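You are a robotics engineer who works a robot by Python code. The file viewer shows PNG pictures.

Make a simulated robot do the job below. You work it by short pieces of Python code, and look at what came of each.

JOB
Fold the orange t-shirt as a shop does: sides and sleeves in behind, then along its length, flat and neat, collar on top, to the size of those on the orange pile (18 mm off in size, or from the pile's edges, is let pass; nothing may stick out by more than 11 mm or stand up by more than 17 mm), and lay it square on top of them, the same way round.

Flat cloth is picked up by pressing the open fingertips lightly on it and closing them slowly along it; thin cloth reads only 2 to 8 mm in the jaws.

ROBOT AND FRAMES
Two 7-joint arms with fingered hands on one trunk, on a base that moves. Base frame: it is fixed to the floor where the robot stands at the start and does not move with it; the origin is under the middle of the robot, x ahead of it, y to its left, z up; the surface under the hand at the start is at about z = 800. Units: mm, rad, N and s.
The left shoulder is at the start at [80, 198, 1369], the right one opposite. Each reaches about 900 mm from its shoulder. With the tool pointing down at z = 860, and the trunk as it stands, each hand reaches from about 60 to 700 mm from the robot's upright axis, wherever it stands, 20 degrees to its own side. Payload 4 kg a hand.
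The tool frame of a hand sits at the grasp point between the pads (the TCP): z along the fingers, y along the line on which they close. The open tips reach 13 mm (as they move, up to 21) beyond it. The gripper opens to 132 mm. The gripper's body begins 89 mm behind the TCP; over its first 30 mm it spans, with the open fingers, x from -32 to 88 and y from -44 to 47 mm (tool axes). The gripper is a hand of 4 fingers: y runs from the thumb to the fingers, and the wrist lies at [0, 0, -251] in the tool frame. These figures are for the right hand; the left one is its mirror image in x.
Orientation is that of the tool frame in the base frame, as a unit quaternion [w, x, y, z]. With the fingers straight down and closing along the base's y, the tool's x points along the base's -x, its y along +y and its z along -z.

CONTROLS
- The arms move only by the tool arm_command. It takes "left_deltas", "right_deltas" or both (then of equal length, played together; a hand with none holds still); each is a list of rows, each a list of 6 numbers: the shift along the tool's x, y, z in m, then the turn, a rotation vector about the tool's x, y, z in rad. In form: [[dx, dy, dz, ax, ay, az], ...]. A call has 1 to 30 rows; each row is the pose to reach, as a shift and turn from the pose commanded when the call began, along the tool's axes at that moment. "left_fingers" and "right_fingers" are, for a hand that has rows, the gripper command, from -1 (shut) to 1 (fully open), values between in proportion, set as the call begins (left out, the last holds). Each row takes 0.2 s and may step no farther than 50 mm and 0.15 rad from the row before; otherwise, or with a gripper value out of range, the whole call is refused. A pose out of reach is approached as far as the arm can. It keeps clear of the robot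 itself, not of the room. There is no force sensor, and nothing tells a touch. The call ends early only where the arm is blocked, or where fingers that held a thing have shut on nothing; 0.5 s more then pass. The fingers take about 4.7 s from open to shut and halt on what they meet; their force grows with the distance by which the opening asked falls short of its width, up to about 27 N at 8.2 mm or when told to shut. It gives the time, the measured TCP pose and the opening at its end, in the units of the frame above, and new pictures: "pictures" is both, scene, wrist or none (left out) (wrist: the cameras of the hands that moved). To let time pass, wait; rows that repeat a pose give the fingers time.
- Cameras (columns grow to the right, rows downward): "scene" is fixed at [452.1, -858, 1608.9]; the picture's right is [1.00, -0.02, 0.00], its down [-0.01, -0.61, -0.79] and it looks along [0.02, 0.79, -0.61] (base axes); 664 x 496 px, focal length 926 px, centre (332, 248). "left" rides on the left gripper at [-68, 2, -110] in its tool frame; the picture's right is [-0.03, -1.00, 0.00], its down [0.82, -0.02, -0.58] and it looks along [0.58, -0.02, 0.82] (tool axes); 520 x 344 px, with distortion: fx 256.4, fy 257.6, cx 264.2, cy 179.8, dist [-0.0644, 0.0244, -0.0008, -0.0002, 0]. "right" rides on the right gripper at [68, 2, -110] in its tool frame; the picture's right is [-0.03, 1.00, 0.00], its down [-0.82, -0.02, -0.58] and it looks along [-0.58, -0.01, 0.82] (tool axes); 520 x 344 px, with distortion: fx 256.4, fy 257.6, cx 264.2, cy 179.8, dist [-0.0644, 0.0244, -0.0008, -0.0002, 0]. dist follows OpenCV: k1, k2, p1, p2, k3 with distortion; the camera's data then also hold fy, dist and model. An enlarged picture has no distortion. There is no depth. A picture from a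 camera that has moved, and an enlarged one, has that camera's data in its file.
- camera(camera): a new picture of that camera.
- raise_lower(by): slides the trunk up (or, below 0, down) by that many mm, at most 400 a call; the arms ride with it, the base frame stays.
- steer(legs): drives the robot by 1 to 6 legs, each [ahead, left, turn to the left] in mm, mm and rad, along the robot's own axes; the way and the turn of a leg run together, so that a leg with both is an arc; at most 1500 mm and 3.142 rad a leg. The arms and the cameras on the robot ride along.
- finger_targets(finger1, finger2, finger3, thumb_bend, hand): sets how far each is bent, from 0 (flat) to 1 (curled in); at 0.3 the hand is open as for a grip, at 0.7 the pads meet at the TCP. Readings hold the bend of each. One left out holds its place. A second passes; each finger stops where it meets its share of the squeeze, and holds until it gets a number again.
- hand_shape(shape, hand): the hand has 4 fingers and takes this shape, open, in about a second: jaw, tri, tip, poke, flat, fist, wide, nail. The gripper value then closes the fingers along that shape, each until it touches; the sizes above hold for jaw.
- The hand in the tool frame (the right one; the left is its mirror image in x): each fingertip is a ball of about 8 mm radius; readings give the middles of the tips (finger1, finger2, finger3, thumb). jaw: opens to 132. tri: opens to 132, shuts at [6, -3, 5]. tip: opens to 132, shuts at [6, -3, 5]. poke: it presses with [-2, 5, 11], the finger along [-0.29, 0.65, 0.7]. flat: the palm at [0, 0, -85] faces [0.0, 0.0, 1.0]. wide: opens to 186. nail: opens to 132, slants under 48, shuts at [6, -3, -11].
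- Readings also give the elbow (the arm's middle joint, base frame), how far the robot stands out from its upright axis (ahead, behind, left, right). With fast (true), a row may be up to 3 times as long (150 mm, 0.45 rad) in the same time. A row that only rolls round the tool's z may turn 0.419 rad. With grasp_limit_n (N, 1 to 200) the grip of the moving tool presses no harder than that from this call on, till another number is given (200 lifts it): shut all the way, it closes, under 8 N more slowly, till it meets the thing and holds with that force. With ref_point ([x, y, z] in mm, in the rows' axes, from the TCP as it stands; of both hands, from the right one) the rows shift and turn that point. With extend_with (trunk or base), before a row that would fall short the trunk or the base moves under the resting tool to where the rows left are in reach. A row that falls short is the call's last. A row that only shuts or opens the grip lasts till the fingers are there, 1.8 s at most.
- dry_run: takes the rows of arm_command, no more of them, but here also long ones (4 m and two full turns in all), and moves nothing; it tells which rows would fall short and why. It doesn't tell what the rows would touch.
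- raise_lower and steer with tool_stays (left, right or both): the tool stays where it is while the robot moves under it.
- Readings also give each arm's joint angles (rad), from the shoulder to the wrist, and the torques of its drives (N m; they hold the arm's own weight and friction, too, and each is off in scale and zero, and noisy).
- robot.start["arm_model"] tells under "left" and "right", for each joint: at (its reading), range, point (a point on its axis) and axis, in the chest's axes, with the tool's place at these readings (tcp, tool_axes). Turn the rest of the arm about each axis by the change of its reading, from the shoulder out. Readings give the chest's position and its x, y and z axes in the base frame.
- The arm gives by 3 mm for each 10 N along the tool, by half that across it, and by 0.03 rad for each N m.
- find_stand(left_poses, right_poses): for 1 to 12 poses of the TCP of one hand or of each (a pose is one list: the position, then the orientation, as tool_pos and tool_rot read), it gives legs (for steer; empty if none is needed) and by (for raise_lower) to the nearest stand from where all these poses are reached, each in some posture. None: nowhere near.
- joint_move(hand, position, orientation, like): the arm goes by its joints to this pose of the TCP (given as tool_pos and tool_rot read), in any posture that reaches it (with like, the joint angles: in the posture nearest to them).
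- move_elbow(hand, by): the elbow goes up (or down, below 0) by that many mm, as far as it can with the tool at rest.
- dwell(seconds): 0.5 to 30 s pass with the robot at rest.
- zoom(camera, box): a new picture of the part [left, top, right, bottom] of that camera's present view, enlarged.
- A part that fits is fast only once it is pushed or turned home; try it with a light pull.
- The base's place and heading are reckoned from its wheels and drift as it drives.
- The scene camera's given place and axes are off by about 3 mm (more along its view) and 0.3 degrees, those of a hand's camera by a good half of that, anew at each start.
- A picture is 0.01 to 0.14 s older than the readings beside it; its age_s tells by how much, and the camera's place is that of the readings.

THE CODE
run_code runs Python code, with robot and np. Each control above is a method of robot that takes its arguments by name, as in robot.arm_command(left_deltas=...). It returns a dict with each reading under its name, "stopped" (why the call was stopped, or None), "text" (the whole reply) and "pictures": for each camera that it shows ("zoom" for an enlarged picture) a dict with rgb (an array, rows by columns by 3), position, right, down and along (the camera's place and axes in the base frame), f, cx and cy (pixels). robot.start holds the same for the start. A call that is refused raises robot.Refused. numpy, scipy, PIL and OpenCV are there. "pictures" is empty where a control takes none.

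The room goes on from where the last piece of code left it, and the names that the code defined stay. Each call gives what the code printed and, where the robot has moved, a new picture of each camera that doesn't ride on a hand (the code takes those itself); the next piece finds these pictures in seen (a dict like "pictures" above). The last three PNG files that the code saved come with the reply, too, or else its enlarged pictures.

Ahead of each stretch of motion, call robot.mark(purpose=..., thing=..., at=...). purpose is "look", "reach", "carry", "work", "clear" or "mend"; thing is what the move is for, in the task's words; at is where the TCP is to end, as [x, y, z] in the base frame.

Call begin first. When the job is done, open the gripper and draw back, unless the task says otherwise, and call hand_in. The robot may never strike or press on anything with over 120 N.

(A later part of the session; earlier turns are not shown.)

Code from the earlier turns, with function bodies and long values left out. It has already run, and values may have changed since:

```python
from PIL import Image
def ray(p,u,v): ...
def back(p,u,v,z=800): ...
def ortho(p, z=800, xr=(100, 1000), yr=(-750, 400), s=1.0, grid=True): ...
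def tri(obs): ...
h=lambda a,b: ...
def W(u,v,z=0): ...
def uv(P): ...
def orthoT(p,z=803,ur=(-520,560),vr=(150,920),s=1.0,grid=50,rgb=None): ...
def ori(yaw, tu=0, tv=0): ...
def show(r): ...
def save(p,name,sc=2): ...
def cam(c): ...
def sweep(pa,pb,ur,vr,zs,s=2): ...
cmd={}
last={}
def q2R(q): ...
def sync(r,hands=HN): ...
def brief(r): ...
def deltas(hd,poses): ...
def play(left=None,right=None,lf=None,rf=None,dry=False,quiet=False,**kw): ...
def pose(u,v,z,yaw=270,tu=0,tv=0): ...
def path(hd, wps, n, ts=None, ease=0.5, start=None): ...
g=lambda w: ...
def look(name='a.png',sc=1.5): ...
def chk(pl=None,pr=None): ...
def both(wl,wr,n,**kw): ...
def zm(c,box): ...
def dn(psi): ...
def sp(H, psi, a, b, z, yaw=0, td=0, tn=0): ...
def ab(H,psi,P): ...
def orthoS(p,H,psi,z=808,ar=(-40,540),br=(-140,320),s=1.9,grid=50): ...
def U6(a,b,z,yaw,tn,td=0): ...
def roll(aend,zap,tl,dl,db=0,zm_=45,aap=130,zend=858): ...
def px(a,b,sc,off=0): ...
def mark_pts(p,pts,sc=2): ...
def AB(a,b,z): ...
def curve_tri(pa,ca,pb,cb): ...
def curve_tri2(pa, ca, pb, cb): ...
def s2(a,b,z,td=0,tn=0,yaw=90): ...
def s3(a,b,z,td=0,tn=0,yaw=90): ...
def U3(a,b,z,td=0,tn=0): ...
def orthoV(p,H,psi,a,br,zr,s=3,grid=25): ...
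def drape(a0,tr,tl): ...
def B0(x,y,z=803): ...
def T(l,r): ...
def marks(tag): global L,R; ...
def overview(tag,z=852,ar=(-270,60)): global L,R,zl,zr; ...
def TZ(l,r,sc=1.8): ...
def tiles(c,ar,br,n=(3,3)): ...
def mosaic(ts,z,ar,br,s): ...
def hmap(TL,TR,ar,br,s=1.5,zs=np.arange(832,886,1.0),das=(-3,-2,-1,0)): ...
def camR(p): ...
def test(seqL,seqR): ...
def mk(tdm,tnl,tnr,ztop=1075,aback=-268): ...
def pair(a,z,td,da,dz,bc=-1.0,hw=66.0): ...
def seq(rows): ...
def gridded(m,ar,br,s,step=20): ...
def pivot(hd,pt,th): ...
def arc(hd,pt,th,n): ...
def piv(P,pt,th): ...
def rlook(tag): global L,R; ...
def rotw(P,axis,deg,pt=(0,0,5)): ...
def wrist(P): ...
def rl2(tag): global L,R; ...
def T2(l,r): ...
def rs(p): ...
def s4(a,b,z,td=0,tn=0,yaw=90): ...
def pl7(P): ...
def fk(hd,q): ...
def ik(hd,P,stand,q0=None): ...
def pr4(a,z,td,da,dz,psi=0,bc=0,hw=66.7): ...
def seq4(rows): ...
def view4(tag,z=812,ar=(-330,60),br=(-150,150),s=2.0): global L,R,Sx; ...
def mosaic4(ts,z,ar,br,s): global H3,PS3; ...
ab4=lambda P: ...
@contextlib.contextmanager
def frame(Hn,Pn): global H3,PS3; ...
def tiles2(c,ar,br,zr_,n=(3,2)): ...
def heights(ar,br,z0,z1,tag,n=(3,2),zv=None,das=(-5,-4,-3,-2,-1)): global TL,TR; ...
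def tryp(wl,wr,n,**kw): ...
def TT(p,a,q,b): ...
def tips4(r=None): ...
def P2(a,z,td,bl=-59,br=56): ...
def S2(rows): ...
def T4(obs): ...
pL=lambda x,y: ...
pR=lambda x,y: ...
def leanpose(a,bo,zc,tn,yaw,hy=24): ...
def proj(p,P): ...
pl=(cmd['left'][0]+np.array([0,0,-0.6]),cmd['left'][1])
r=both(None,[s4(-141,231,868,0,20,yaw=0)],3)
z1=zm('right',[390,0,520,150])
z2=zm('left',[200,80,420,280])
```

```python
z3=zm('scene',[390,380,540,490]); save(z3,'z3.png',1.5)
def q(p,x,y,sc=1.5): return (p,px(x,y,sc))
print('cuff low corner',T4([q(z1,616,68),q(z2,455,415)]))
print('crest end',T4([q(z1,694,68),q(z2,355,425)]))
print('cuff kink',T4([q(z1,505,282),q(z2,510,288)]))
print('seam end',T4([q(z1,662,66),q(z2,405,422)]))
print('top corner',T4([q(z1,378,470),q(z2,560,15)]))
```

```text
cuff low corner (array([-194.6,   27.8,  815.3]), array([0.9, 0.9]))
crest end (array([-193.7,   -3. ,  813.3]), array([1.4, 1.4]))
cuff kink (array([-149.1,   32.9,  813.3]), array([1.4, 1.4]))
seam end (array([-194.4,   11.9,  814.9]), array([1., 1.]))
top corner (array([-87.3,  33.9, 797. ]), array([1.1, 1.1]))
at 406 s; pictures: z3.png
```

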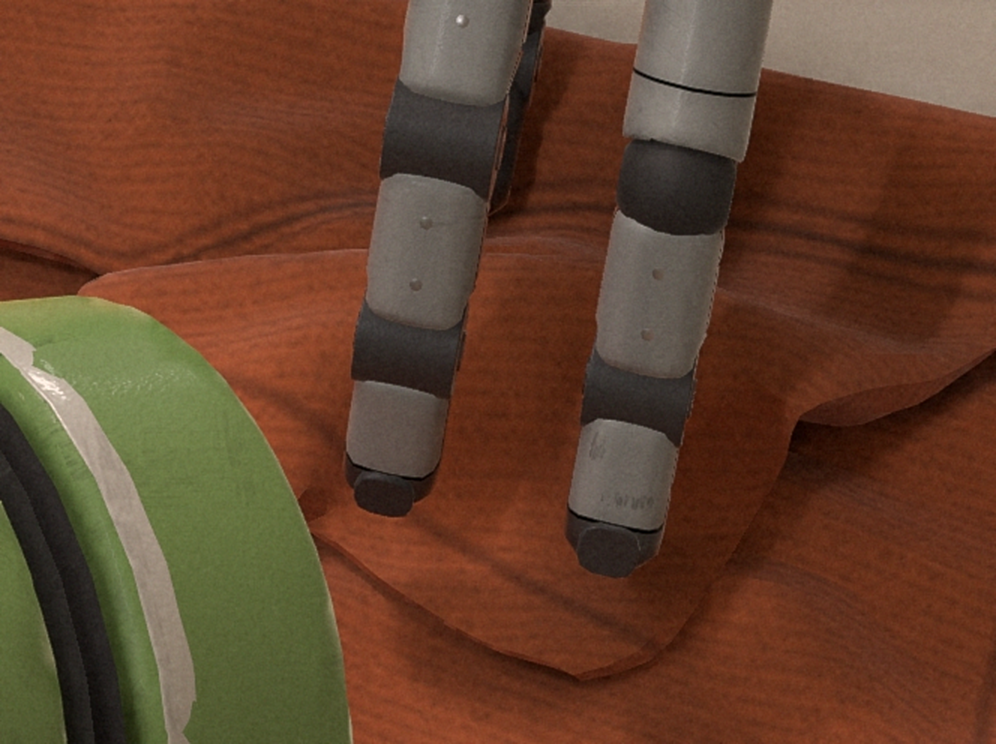

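```python
robot.mark(purpose='work',thing='orange t-shirt: fold the right sleeve in',at=s4(-127,-28,826)[0].round().tolist())
r=both(None,[s4(-138,192,897,0,20,yaw=0),s4(-134,142,922,0,20,yaw=0),s4(-131,100,928,0,20,yaw=0)],9)
tips4(); L,R=look('a.png',1.6)
```

```text
t 407.9 stopped None chest [75.7, 17.8, 1389.8]
left uvz [ 80.8 634.8 820.6] err [ 0.8 -0.2  0.8] rot [-0.003  0.005 -0.   ] w 77.6 tips [[-17.6, 18.7, 4.1], [17.7, 16.9, 3.5], [18.6, -69.5, 4.9], [-17.4, -75.0, 5.2]] 
   q [-0.185, 0.405, 0.241, 0.855, 2.859, 1.742, -1.887] tq [0.49, 14.04, 10.99, 5.86, 0.15, 0.14, -0.03]
right uvz [-54.6 624.9 928.6] err [0.4 0.9 0.6] rot [ 0.002 -0.     0.002] w 0.8 tips [[17.9, 11.0, 3.1], [-17.8, 8.0, 2.6], [-17.2, -7.6, 3.0], [17.9, -4.9, 2.9]] 
   q [-0.038, 0.218, 0.538, 1.058, 2.698, 2.239, 0.88] tq [0.32, 14.03, 12.8, 7.46, 0.39, 0.11, -0.04]
left [[-103.6, -53.7, 811.7], [-138.8, -50.3, 813.1], [-135.2, 33.5, 833.7], [-99.0, 37.1, 834.5]]
right [[-148.1, 88.2, 929.5], [-112.4, 91.1, 928.9], [-112.9, 105.7, 923.2], [-148.0, 103.2, 924.2]]
at 408 s; pictures: scene, a.png
```

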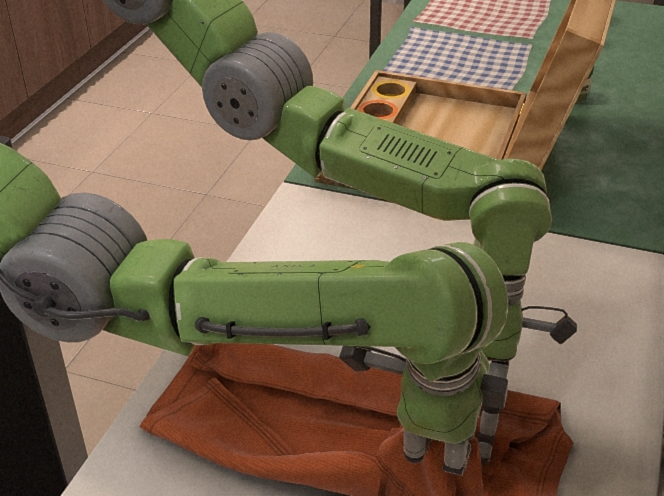

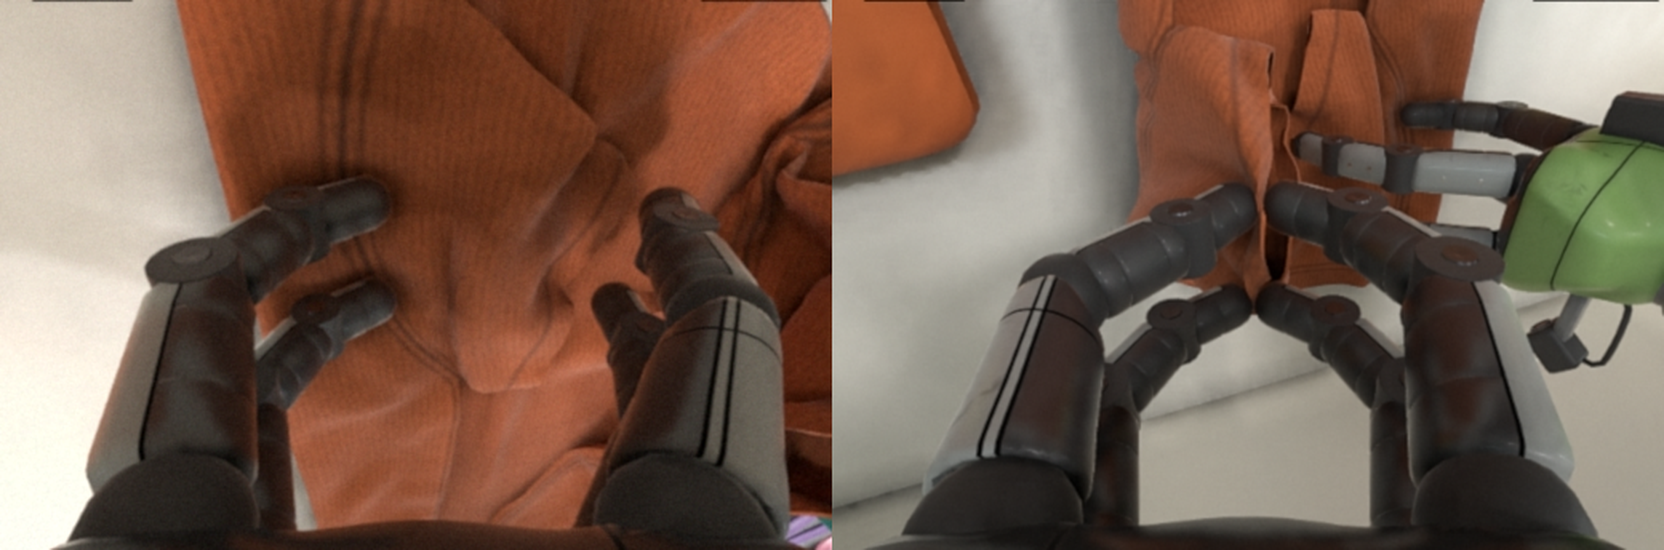

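```python
robot.mark(purpose='work',thing='orange t-shirt: fold the right sleeve in',at=s4(-127,-12,852)[0].round().tolist())
wl=[s4(-120,-37,845,0,-15,yaw=3),s4(-108,-90,880,0,-15,yaw=3),s4(-90,-150,905,0,-15,yaw=3)]
wr=[s4(-131,96,928,0,20,yaw=0),s4(-129,42,914,0,20,yaw=0),s4(-127,2,880,0,20,yaw=0)]
r=both(wl,wr,10,ts=[1,2,3])
tips4(); view4('v',812,(-330,60),(-150,150),1.8)
```

```text
t 411.5 stopped None chest [76.6, 18.6, 1389.8]
left uvz [195.9 664.5 906.5] err [ 0.9 -0.5  1.5] rot [-0.001  0.004 -0.001] w 78.1 tips [[-17.8, 17.7, 5.1], [17.8, 16.8, 5.4], [18.6, -69.5, 4.9], [-17.4, -75.0, 5.2]] 
   q [0.044, 0.389, 0.429, 0.888, 2.677, 2.112, -2.244] tq [0.37, 15.65, 12.75, 6.68, 0.3, 0.24, -0.07]
right uvz [ 43.4 628.2 880.2] err [0.4 0.2 0.2] rot [ 0.002 -0.     0.004] w 0.8 tips [[17.9, 11.0, 3.1], [-17.8, 8.0, 2.6], [-17.2, -7.6, 3.0], [17.9, -4.9, 2.9]] 
   q [-0.234, 0.34, 0.354, 0.97, 2.859, 1.927, 1.189] tq [0.17, 15.17, 12.78, 7.57, 0.34, 0.15, -0.01]
left [[-73.6, -167.6, 896.9], [-109.2, -164.8, 897.2], [-105.5, -81.6, 919.7], [-69.3, -78.0, 920.3]]
right [[-144.8, -9.7, 881.1], [-109.1, -6.8, 880.5], [-109.6, 7.7, 874.8], [-144.7, 5.3, 875.8]]
at 412 s; pictures: scene, v.png, vo.png
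```

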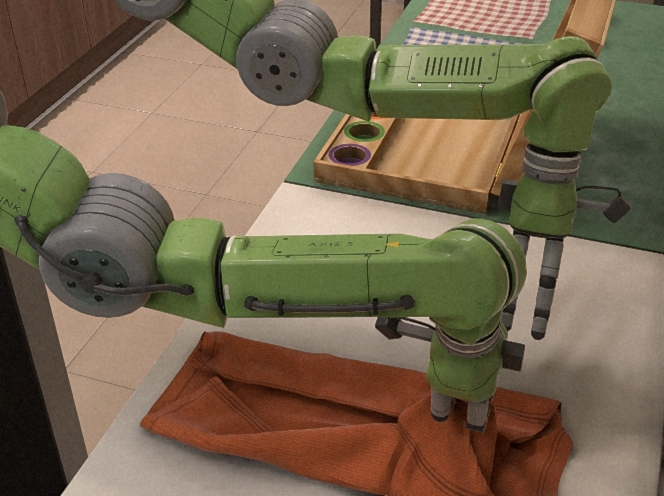

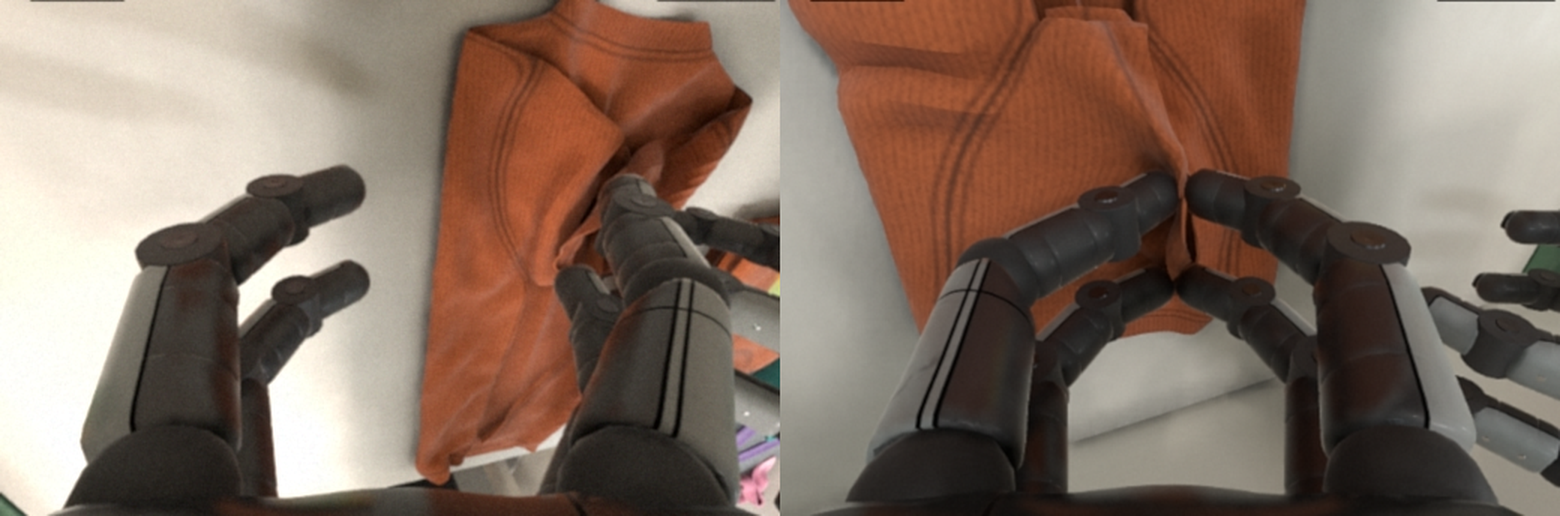

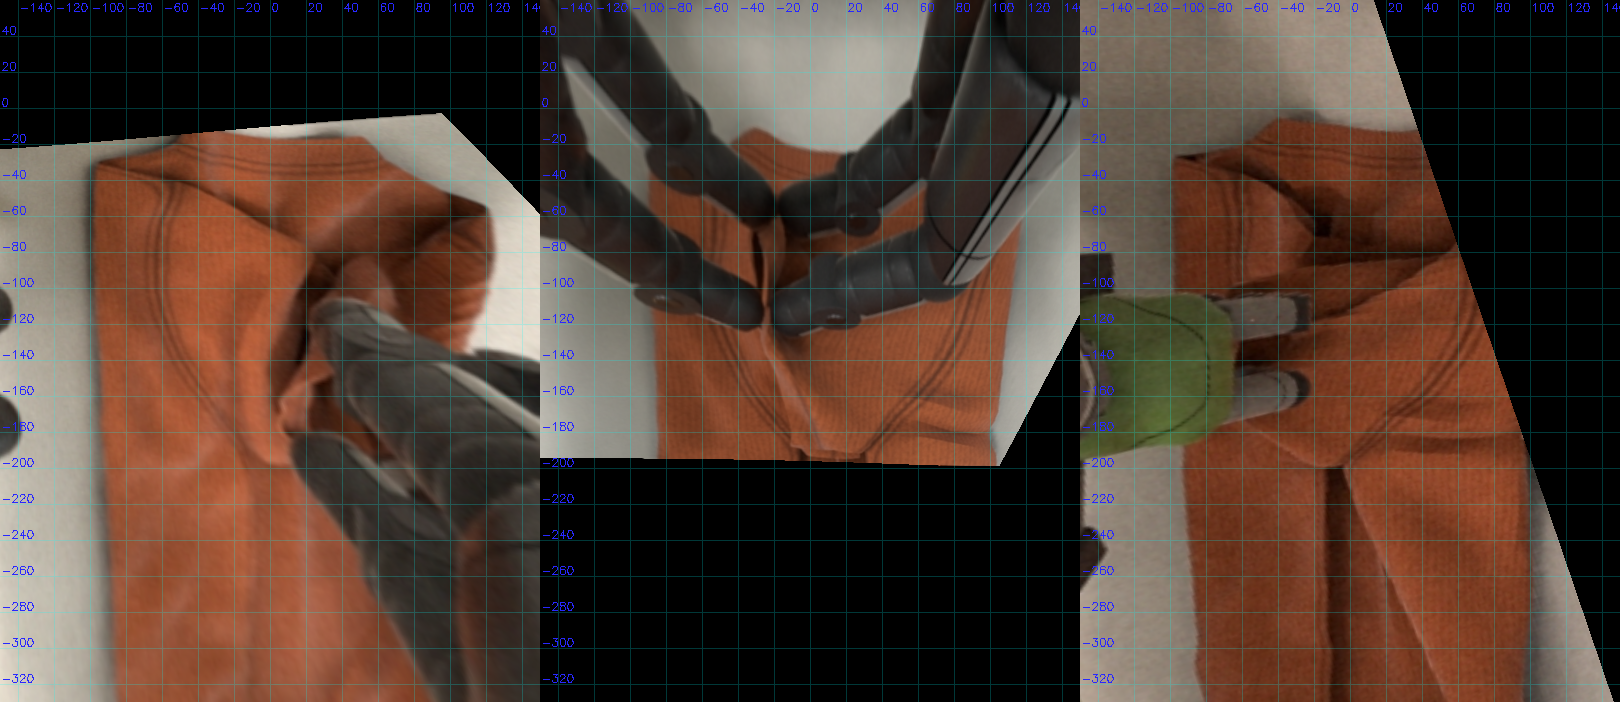

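```python
z3=zm('scene',[120,320,420,496]); save(z3,'z3.png',2)
z4=zm('scene',[360,350,600,496]); save(z4,'z4.png',1.7)
Sx=cam('scene')
Image.fromarray(gridded(mosaic4([z3],808,(-520,-150),(-150,150),2.5),(-520,-150),(-150,150),2.5)).save('o.png')
```

```text
at 412 s; pictures: z3.png, z4.png, o.png
```

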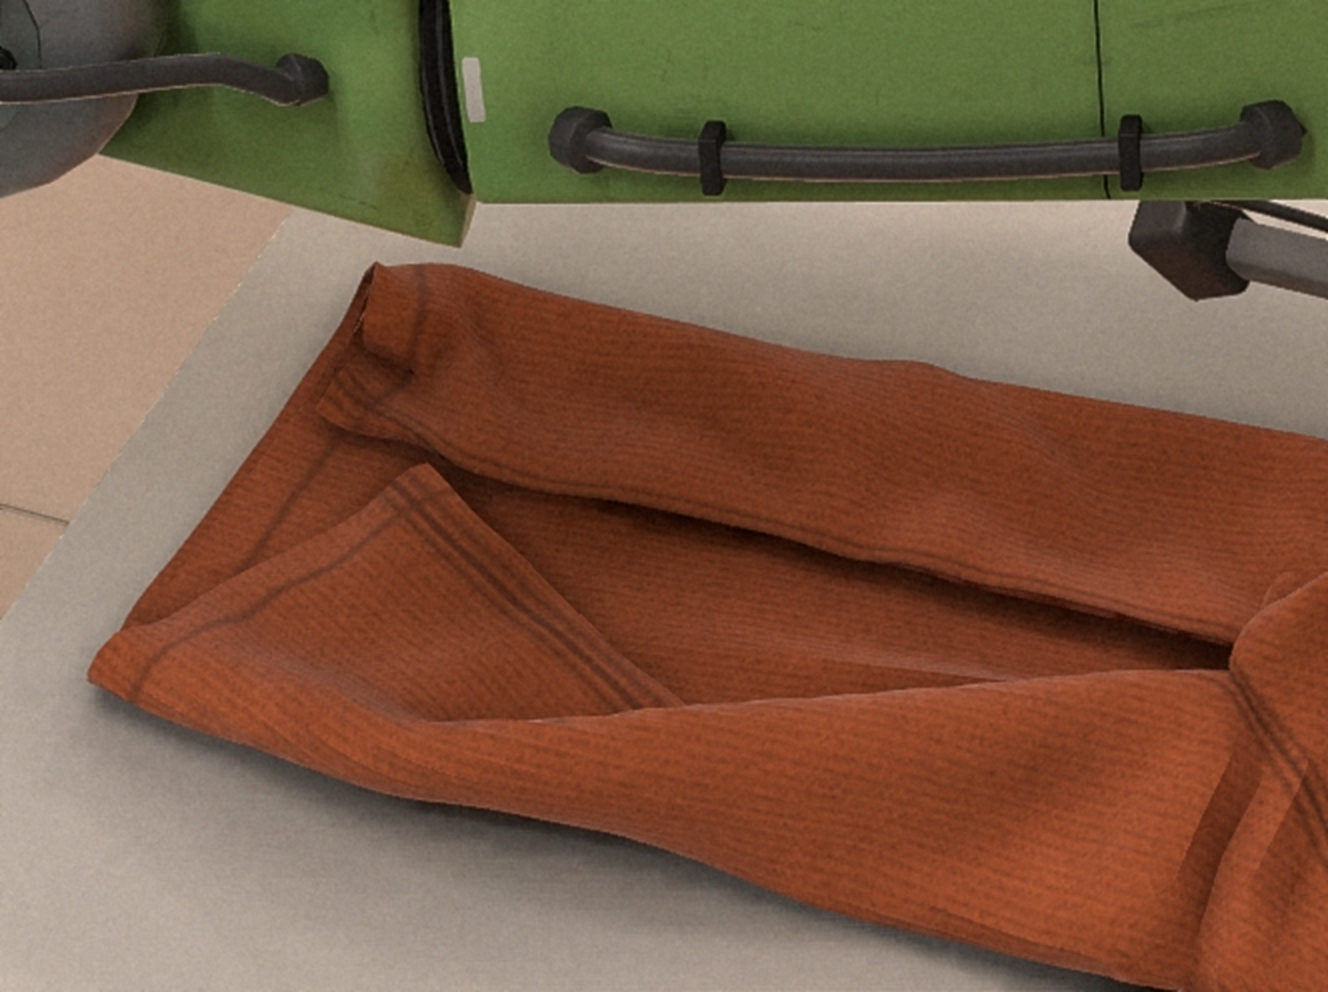

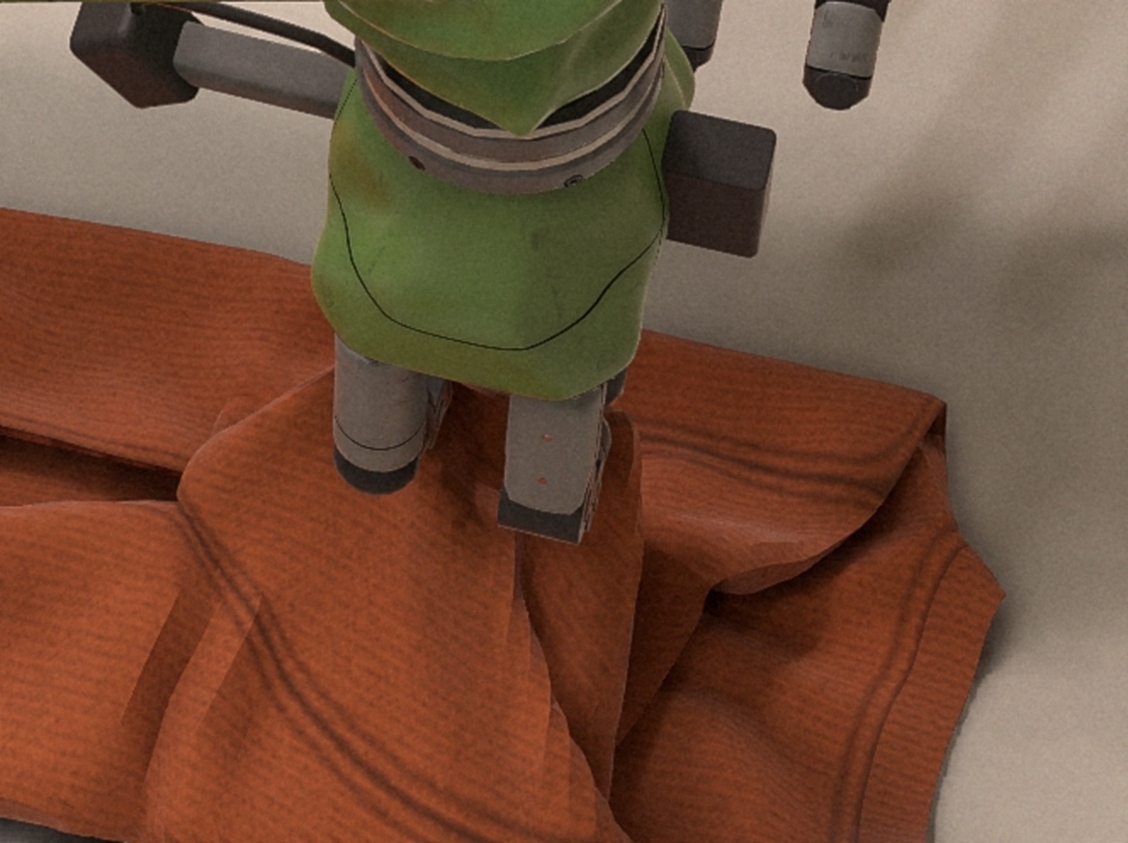

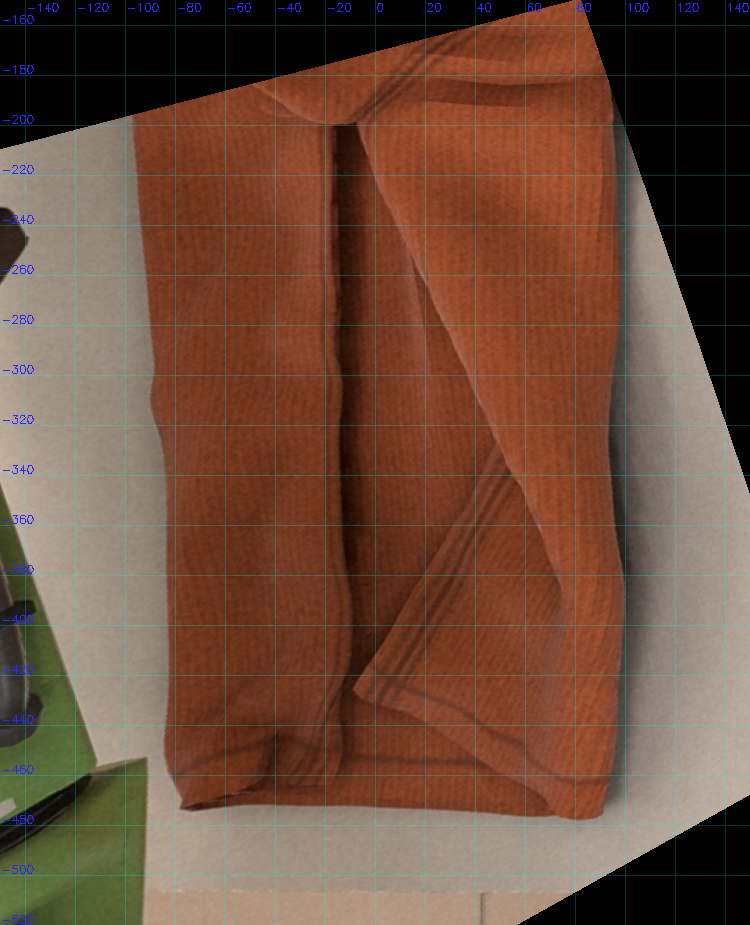

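```python
robot.mark(purpose='work',thing='orange t-shirt: fold the right sleeve in',at=s4(-143,-27,828)[0].round().tolist())
wr=[s4(-137,-17,856,0,20,yaw=0),s4(-143,-27,829,0,20,yaw=0)]
r=both(None,wr,5)
tips4(); view4('v',812,(-330,60),(-150,150),1.8)
```

```text
NOT MOVED right hand would fall short: row 3, 4, 5 (row 3: joint 3, 5 at its end (1 is at the shoulder); short by 9.0 mm and 0.017 rad; another posture of the arm reaches the last pose; with extend_with the robot looks for a place from which the rows are in reach)

left [[-73.6, -167.6, 896.9], [-109.2, -164.8, 897.2], [-105.5, -81.6, 919.7], [-69.3, -78.0, 920.3]]
right [[-144.8, -9.7, 881.1], [-109.1, -6.8, 880.5], [-109.6, 7.7, 874.8], [-144.7, 5.3, 875.8]]
at 412 s; pictures: scene, v.png, vo.png
```

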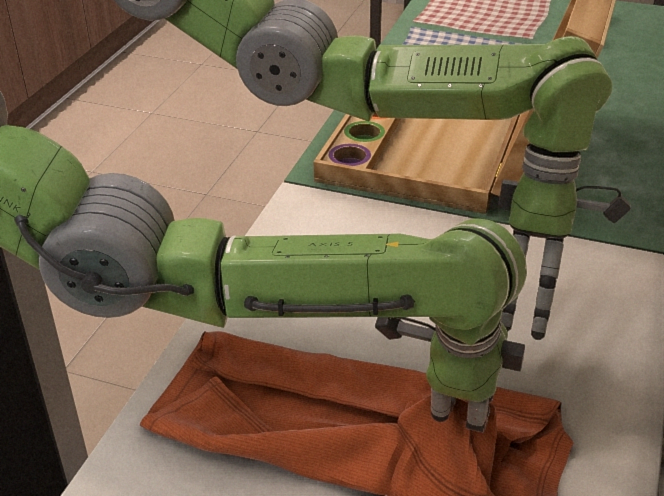

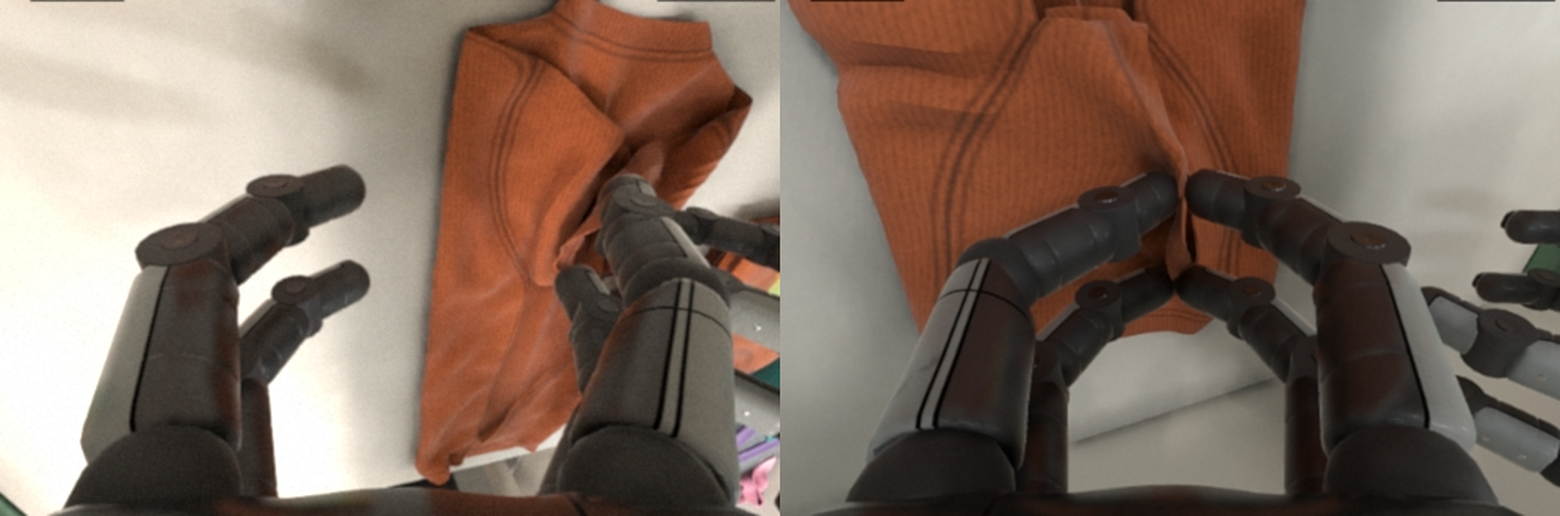

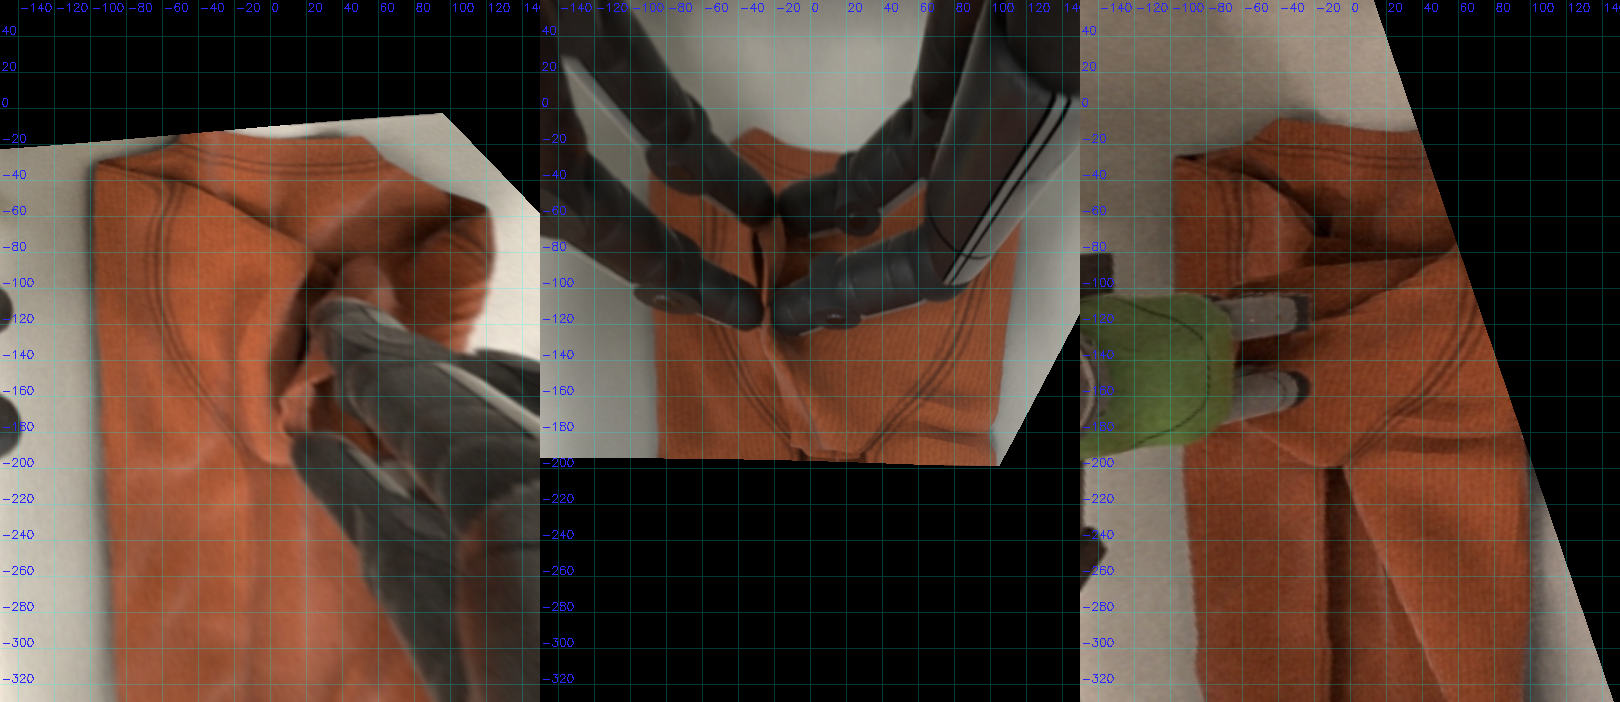

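```python
wr=[s4(-137,-17,856,0,14,yaw=0),s4(-143,-27,829,0,9,yaw=0)]
r=both([cmd['left']],wr,6,lf=g(20))
tips4(); view4('v',812,(-330,60),(-150,150),1.8)
```

```text
t 414.3 stopped None chest [76.6, 18.9, 1389.8]
left uvz [194.9 664.1 906.6] err [-0.1 -0.9  1.6] rot [-0.001  0.004 -0.001] w 19.0 tips [[-17.8, 17.7, 5.1], [17.7, 18.0, 5.2], [17.3, -17.2, 5.7], [-18.2, -18.6, 5.8]] 
   q [0.042, 0.387, 0.429, 0.89, 2.677, 2.112, -2.243] tq [0.24, 15.44, 13.07, 6.83, 0.22, 0.21, -0.02]
right uvz [ 72.5 612.6 829.1] err [0.5 0.6 0.1] rot [ 0.001 -0.003  0.002] w 0.8 tips [[17.9, 11.0, 3.1], [-17.8, 8.0, 2.6], [-17.2, -7.6, 3.0], [17.9, -4.9, 2.9]] 
   q [-0.387, 0.424, 0.25, 0.853, 2.738, 1.768, 1.389] tq [-0.2, 15.65, 12.34, 7.44, 0.15, 0.03, -0.03]
left [[-74.0, -166.6, 897.0], [-109.5, -165.1, 897.2], [-107.3, -131.0, 905.7], [-71.8, -131.4, 905.5]]
right [[-160.3, -38.8, 827.7], [-124.6, -35.9, 827.8], [-125.1, -20.5, 825.0], [-160.2, -23.1, 825.5]]
at 414 s; pictures: scene, v.png, vo.png
```

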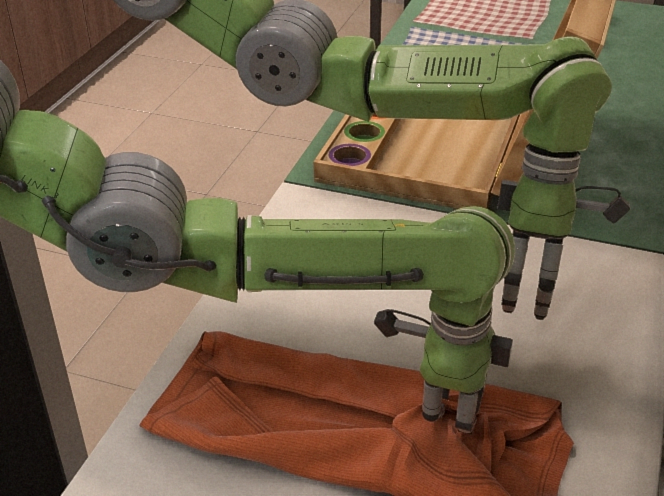

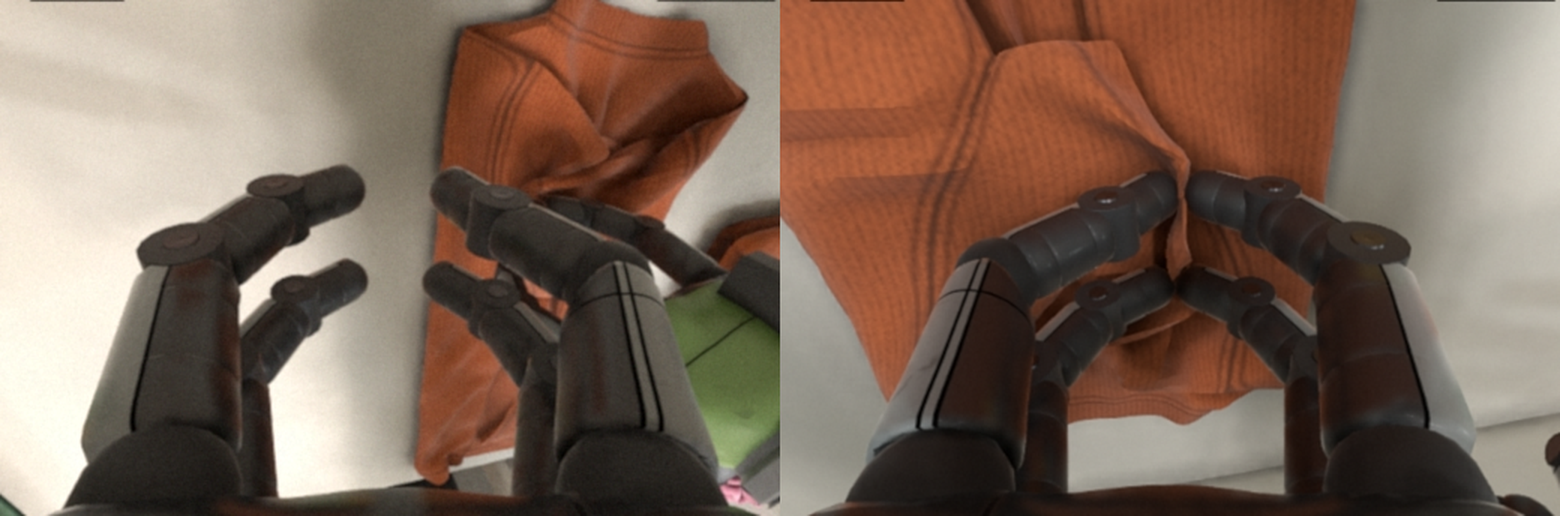

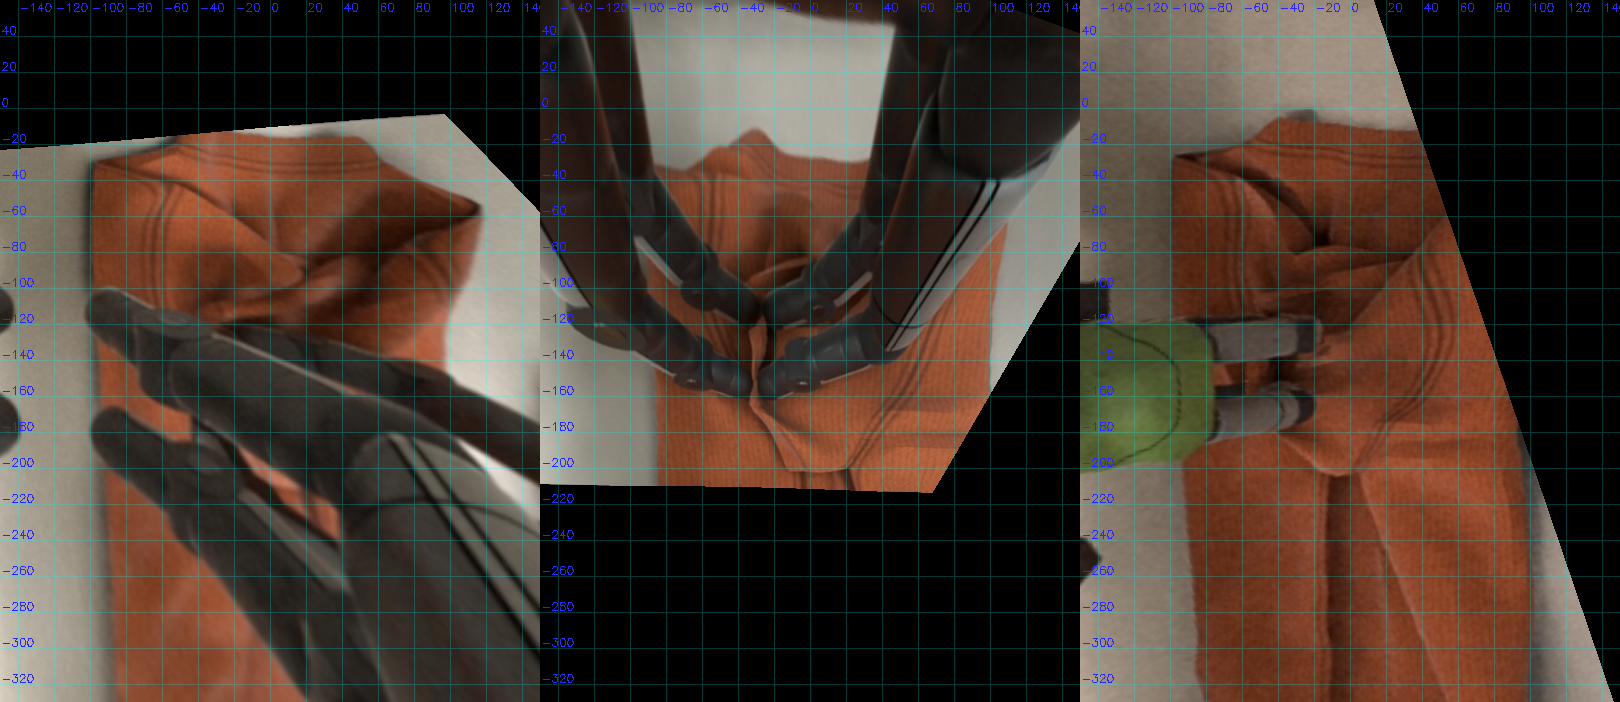

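```python
z4=zm('scene',[380,370,590,496]); save(z4,'z4.png',1.8)
z2=zm('left',[290,0,520,170]); save(z2,'z2.png',2)
z1=zm('right',[0,150,340,330]); save(z1,'z1.png',2)
```

```text
at 414 s; pictures: z4.png, z2.png, z1.png
```

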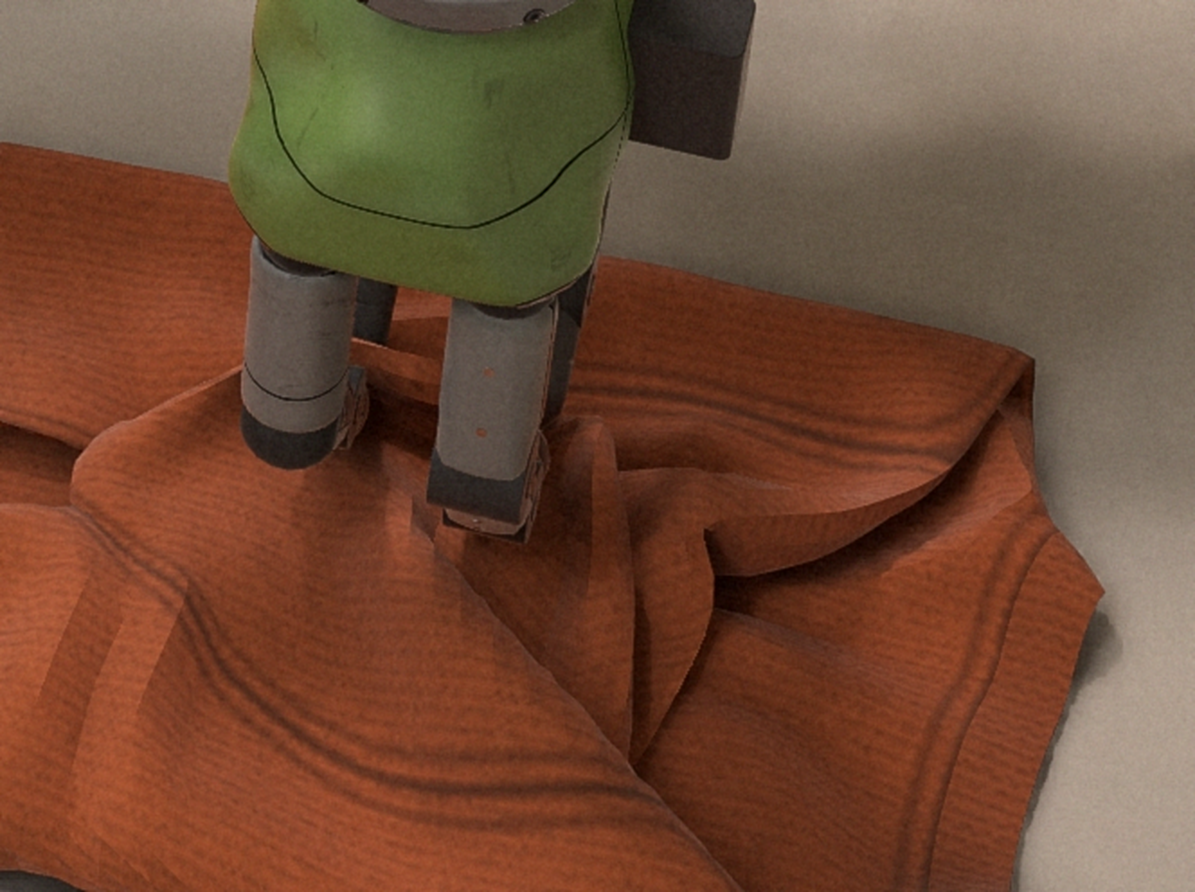

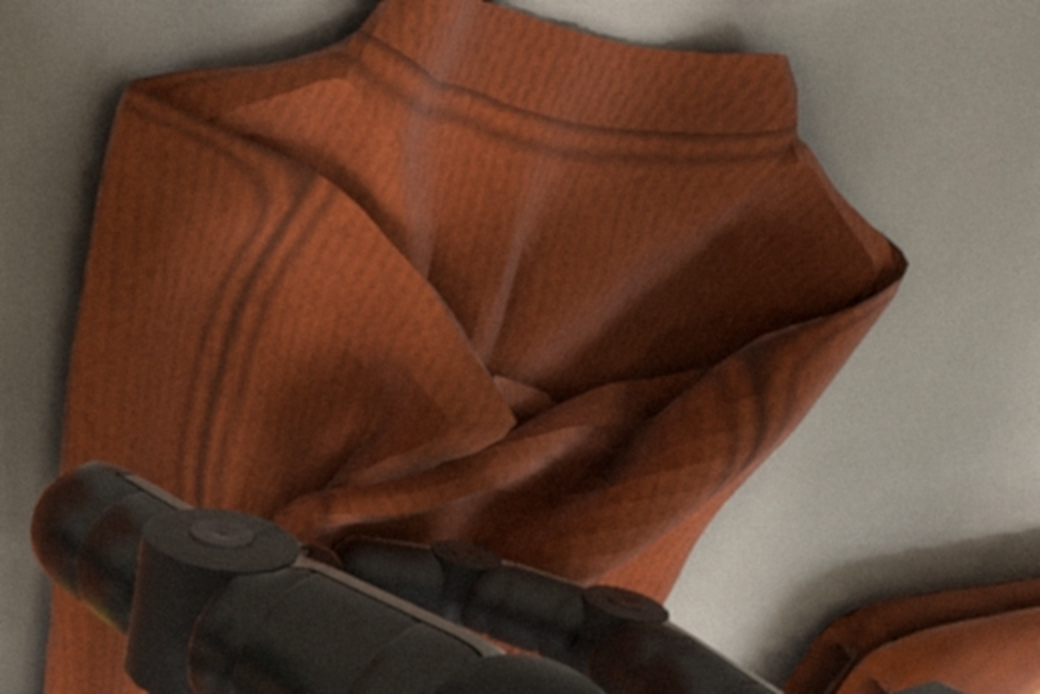

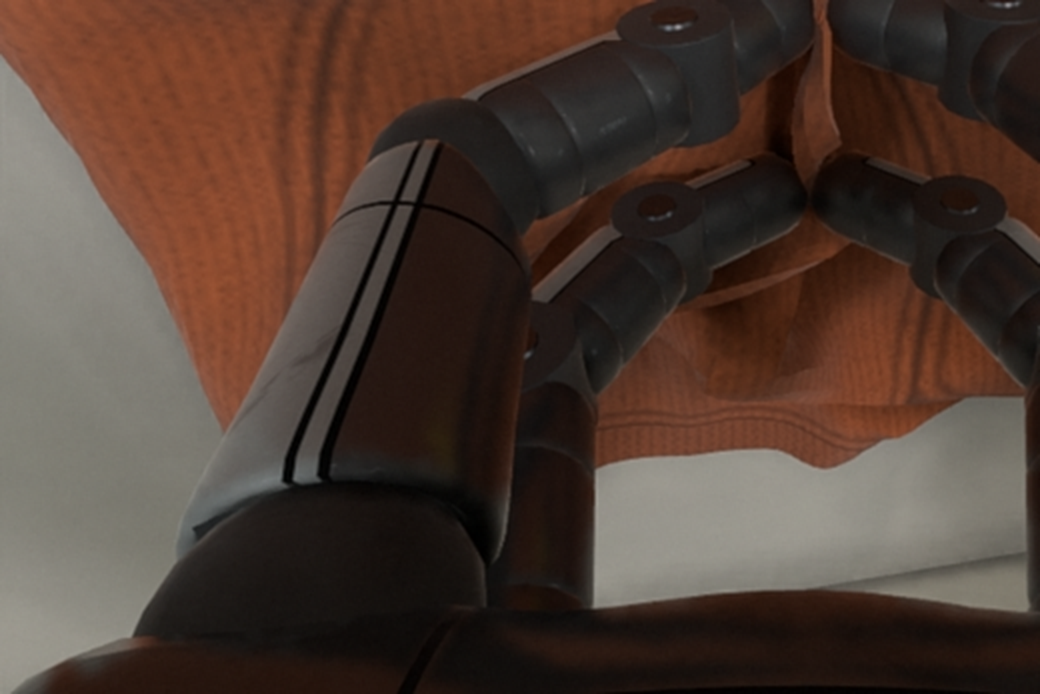

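```python
def q(p,x,y,sc): return (p,px(x,y,sc))
print('L sleeve kink',T4([q(z4,705,530,1.8),q(z2,515,425,2)]))
print('L sleeve kink b',T4([q(z4,715,575,1.8),q(z2,492,375,2)]))
print('L shoulder',T4([q(z4,1033,357,1.8),q(z2,130,82,2)]))
print('R sleeve topcorner',T4([q(z4,598,418,1.8),q(z2,290,505,2)]))
print('R seam',T4([q(z4,655,795,1.8),q(z2,728,360,2)]))
print('L seam',T4([q(z4,945,472,1.8),q(z2,330,178,2)]))
```

```text
L sleeve kink (array([-81.5,  -7.4, 837.6]), array([2.2, 2.2]))
L sleeve kink b (array([-76.5,  -6.9, 825.9]), array([0.3, 0.3]))
L shoulder (array([-27.7, -96.4, 813.5]), array([1.8, 1.8]))
R sleeve topcorner (array([-106.7,  -44.3,  821. ]), array([0.8, 0.8]))
R seam (array([-74.6,  52.8, 829.6]), array([2.3, 2.3]))
L seam (array([-40.2, -54.6, 818.7]), array([1.9, 1.9]))
at 414 s; pictures: none, as the robot has not moved
```

```python
robot.mark(purpose='mend',thing='orange t-shirt: free the left cuff',at=s4(-135,112,926)[0].round().tolist())
wr=[s4(-138,-10,852,0,12,yaw=0),s4(-134,30,893,0,17,yaw=0),s4(-134,75,919,0,20,yaw=0),s4(-135,112,926,0,20,yaw=0)]
r=both(None,wr,9)
tips4(); view4('v',815,(-260,40),(-150,150),1.8)
z4=zm('scene',[380,370,590,496]); save(z4,'z4.png',1.8)
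```

```text
t 416.8 stopped None chest [76.2, 18.1, 1389.8]
left uvz [194.6 664.2 906.7] err [-0.4 -0.8  1.7] rot [-0.001  0.004 -0.001] w 19.0 tips [[-17.8, 17.7, 5.1], [17.7, 18.0, 5.2], [17.3, -17.2, 5.7], [-18.2, -18.6, 5.8]] 
   q [0.042, 0.389, 0.429, 0.89, 2.677, 2.112, -2.243] tq [0.49, 15.59, 12.62, 6.56, 0.28, 0.19, -0.04]
right uvz [-67.2 620.5 926.4] err [-0.2  0.5  0.4] rot [-0.003 -0.004  0.002] w 0.8 tips [[17.9, 11.0, 3.1], [-17.8, 8.0, 2.6], [-17.2, -7.6, 3.0], [17.9, -4.9, 2.9]] 
   q [-0.012, 0.194, 0.543, 1.082, 2.686, 2.253, 0.846] tq [-0.66, 14.73, 12.67, 6.92, 0.24, 0.21, 0.05]
left [[-73.9, -166.3, 897.1], [-109.4, -164.8, 897.3], [-107.2, -130.7, 905.8], [-71.7, -131.1, 905.6]]
right [[-152.4, 100.9, 927.2], [-116.7, 103.8, 926.7], [-117.3, 118.3, 921.0], [-152.4, 115.9, 922.0]]
at 417 s; pictures: scene, v.png, vo.png, z4.png
```

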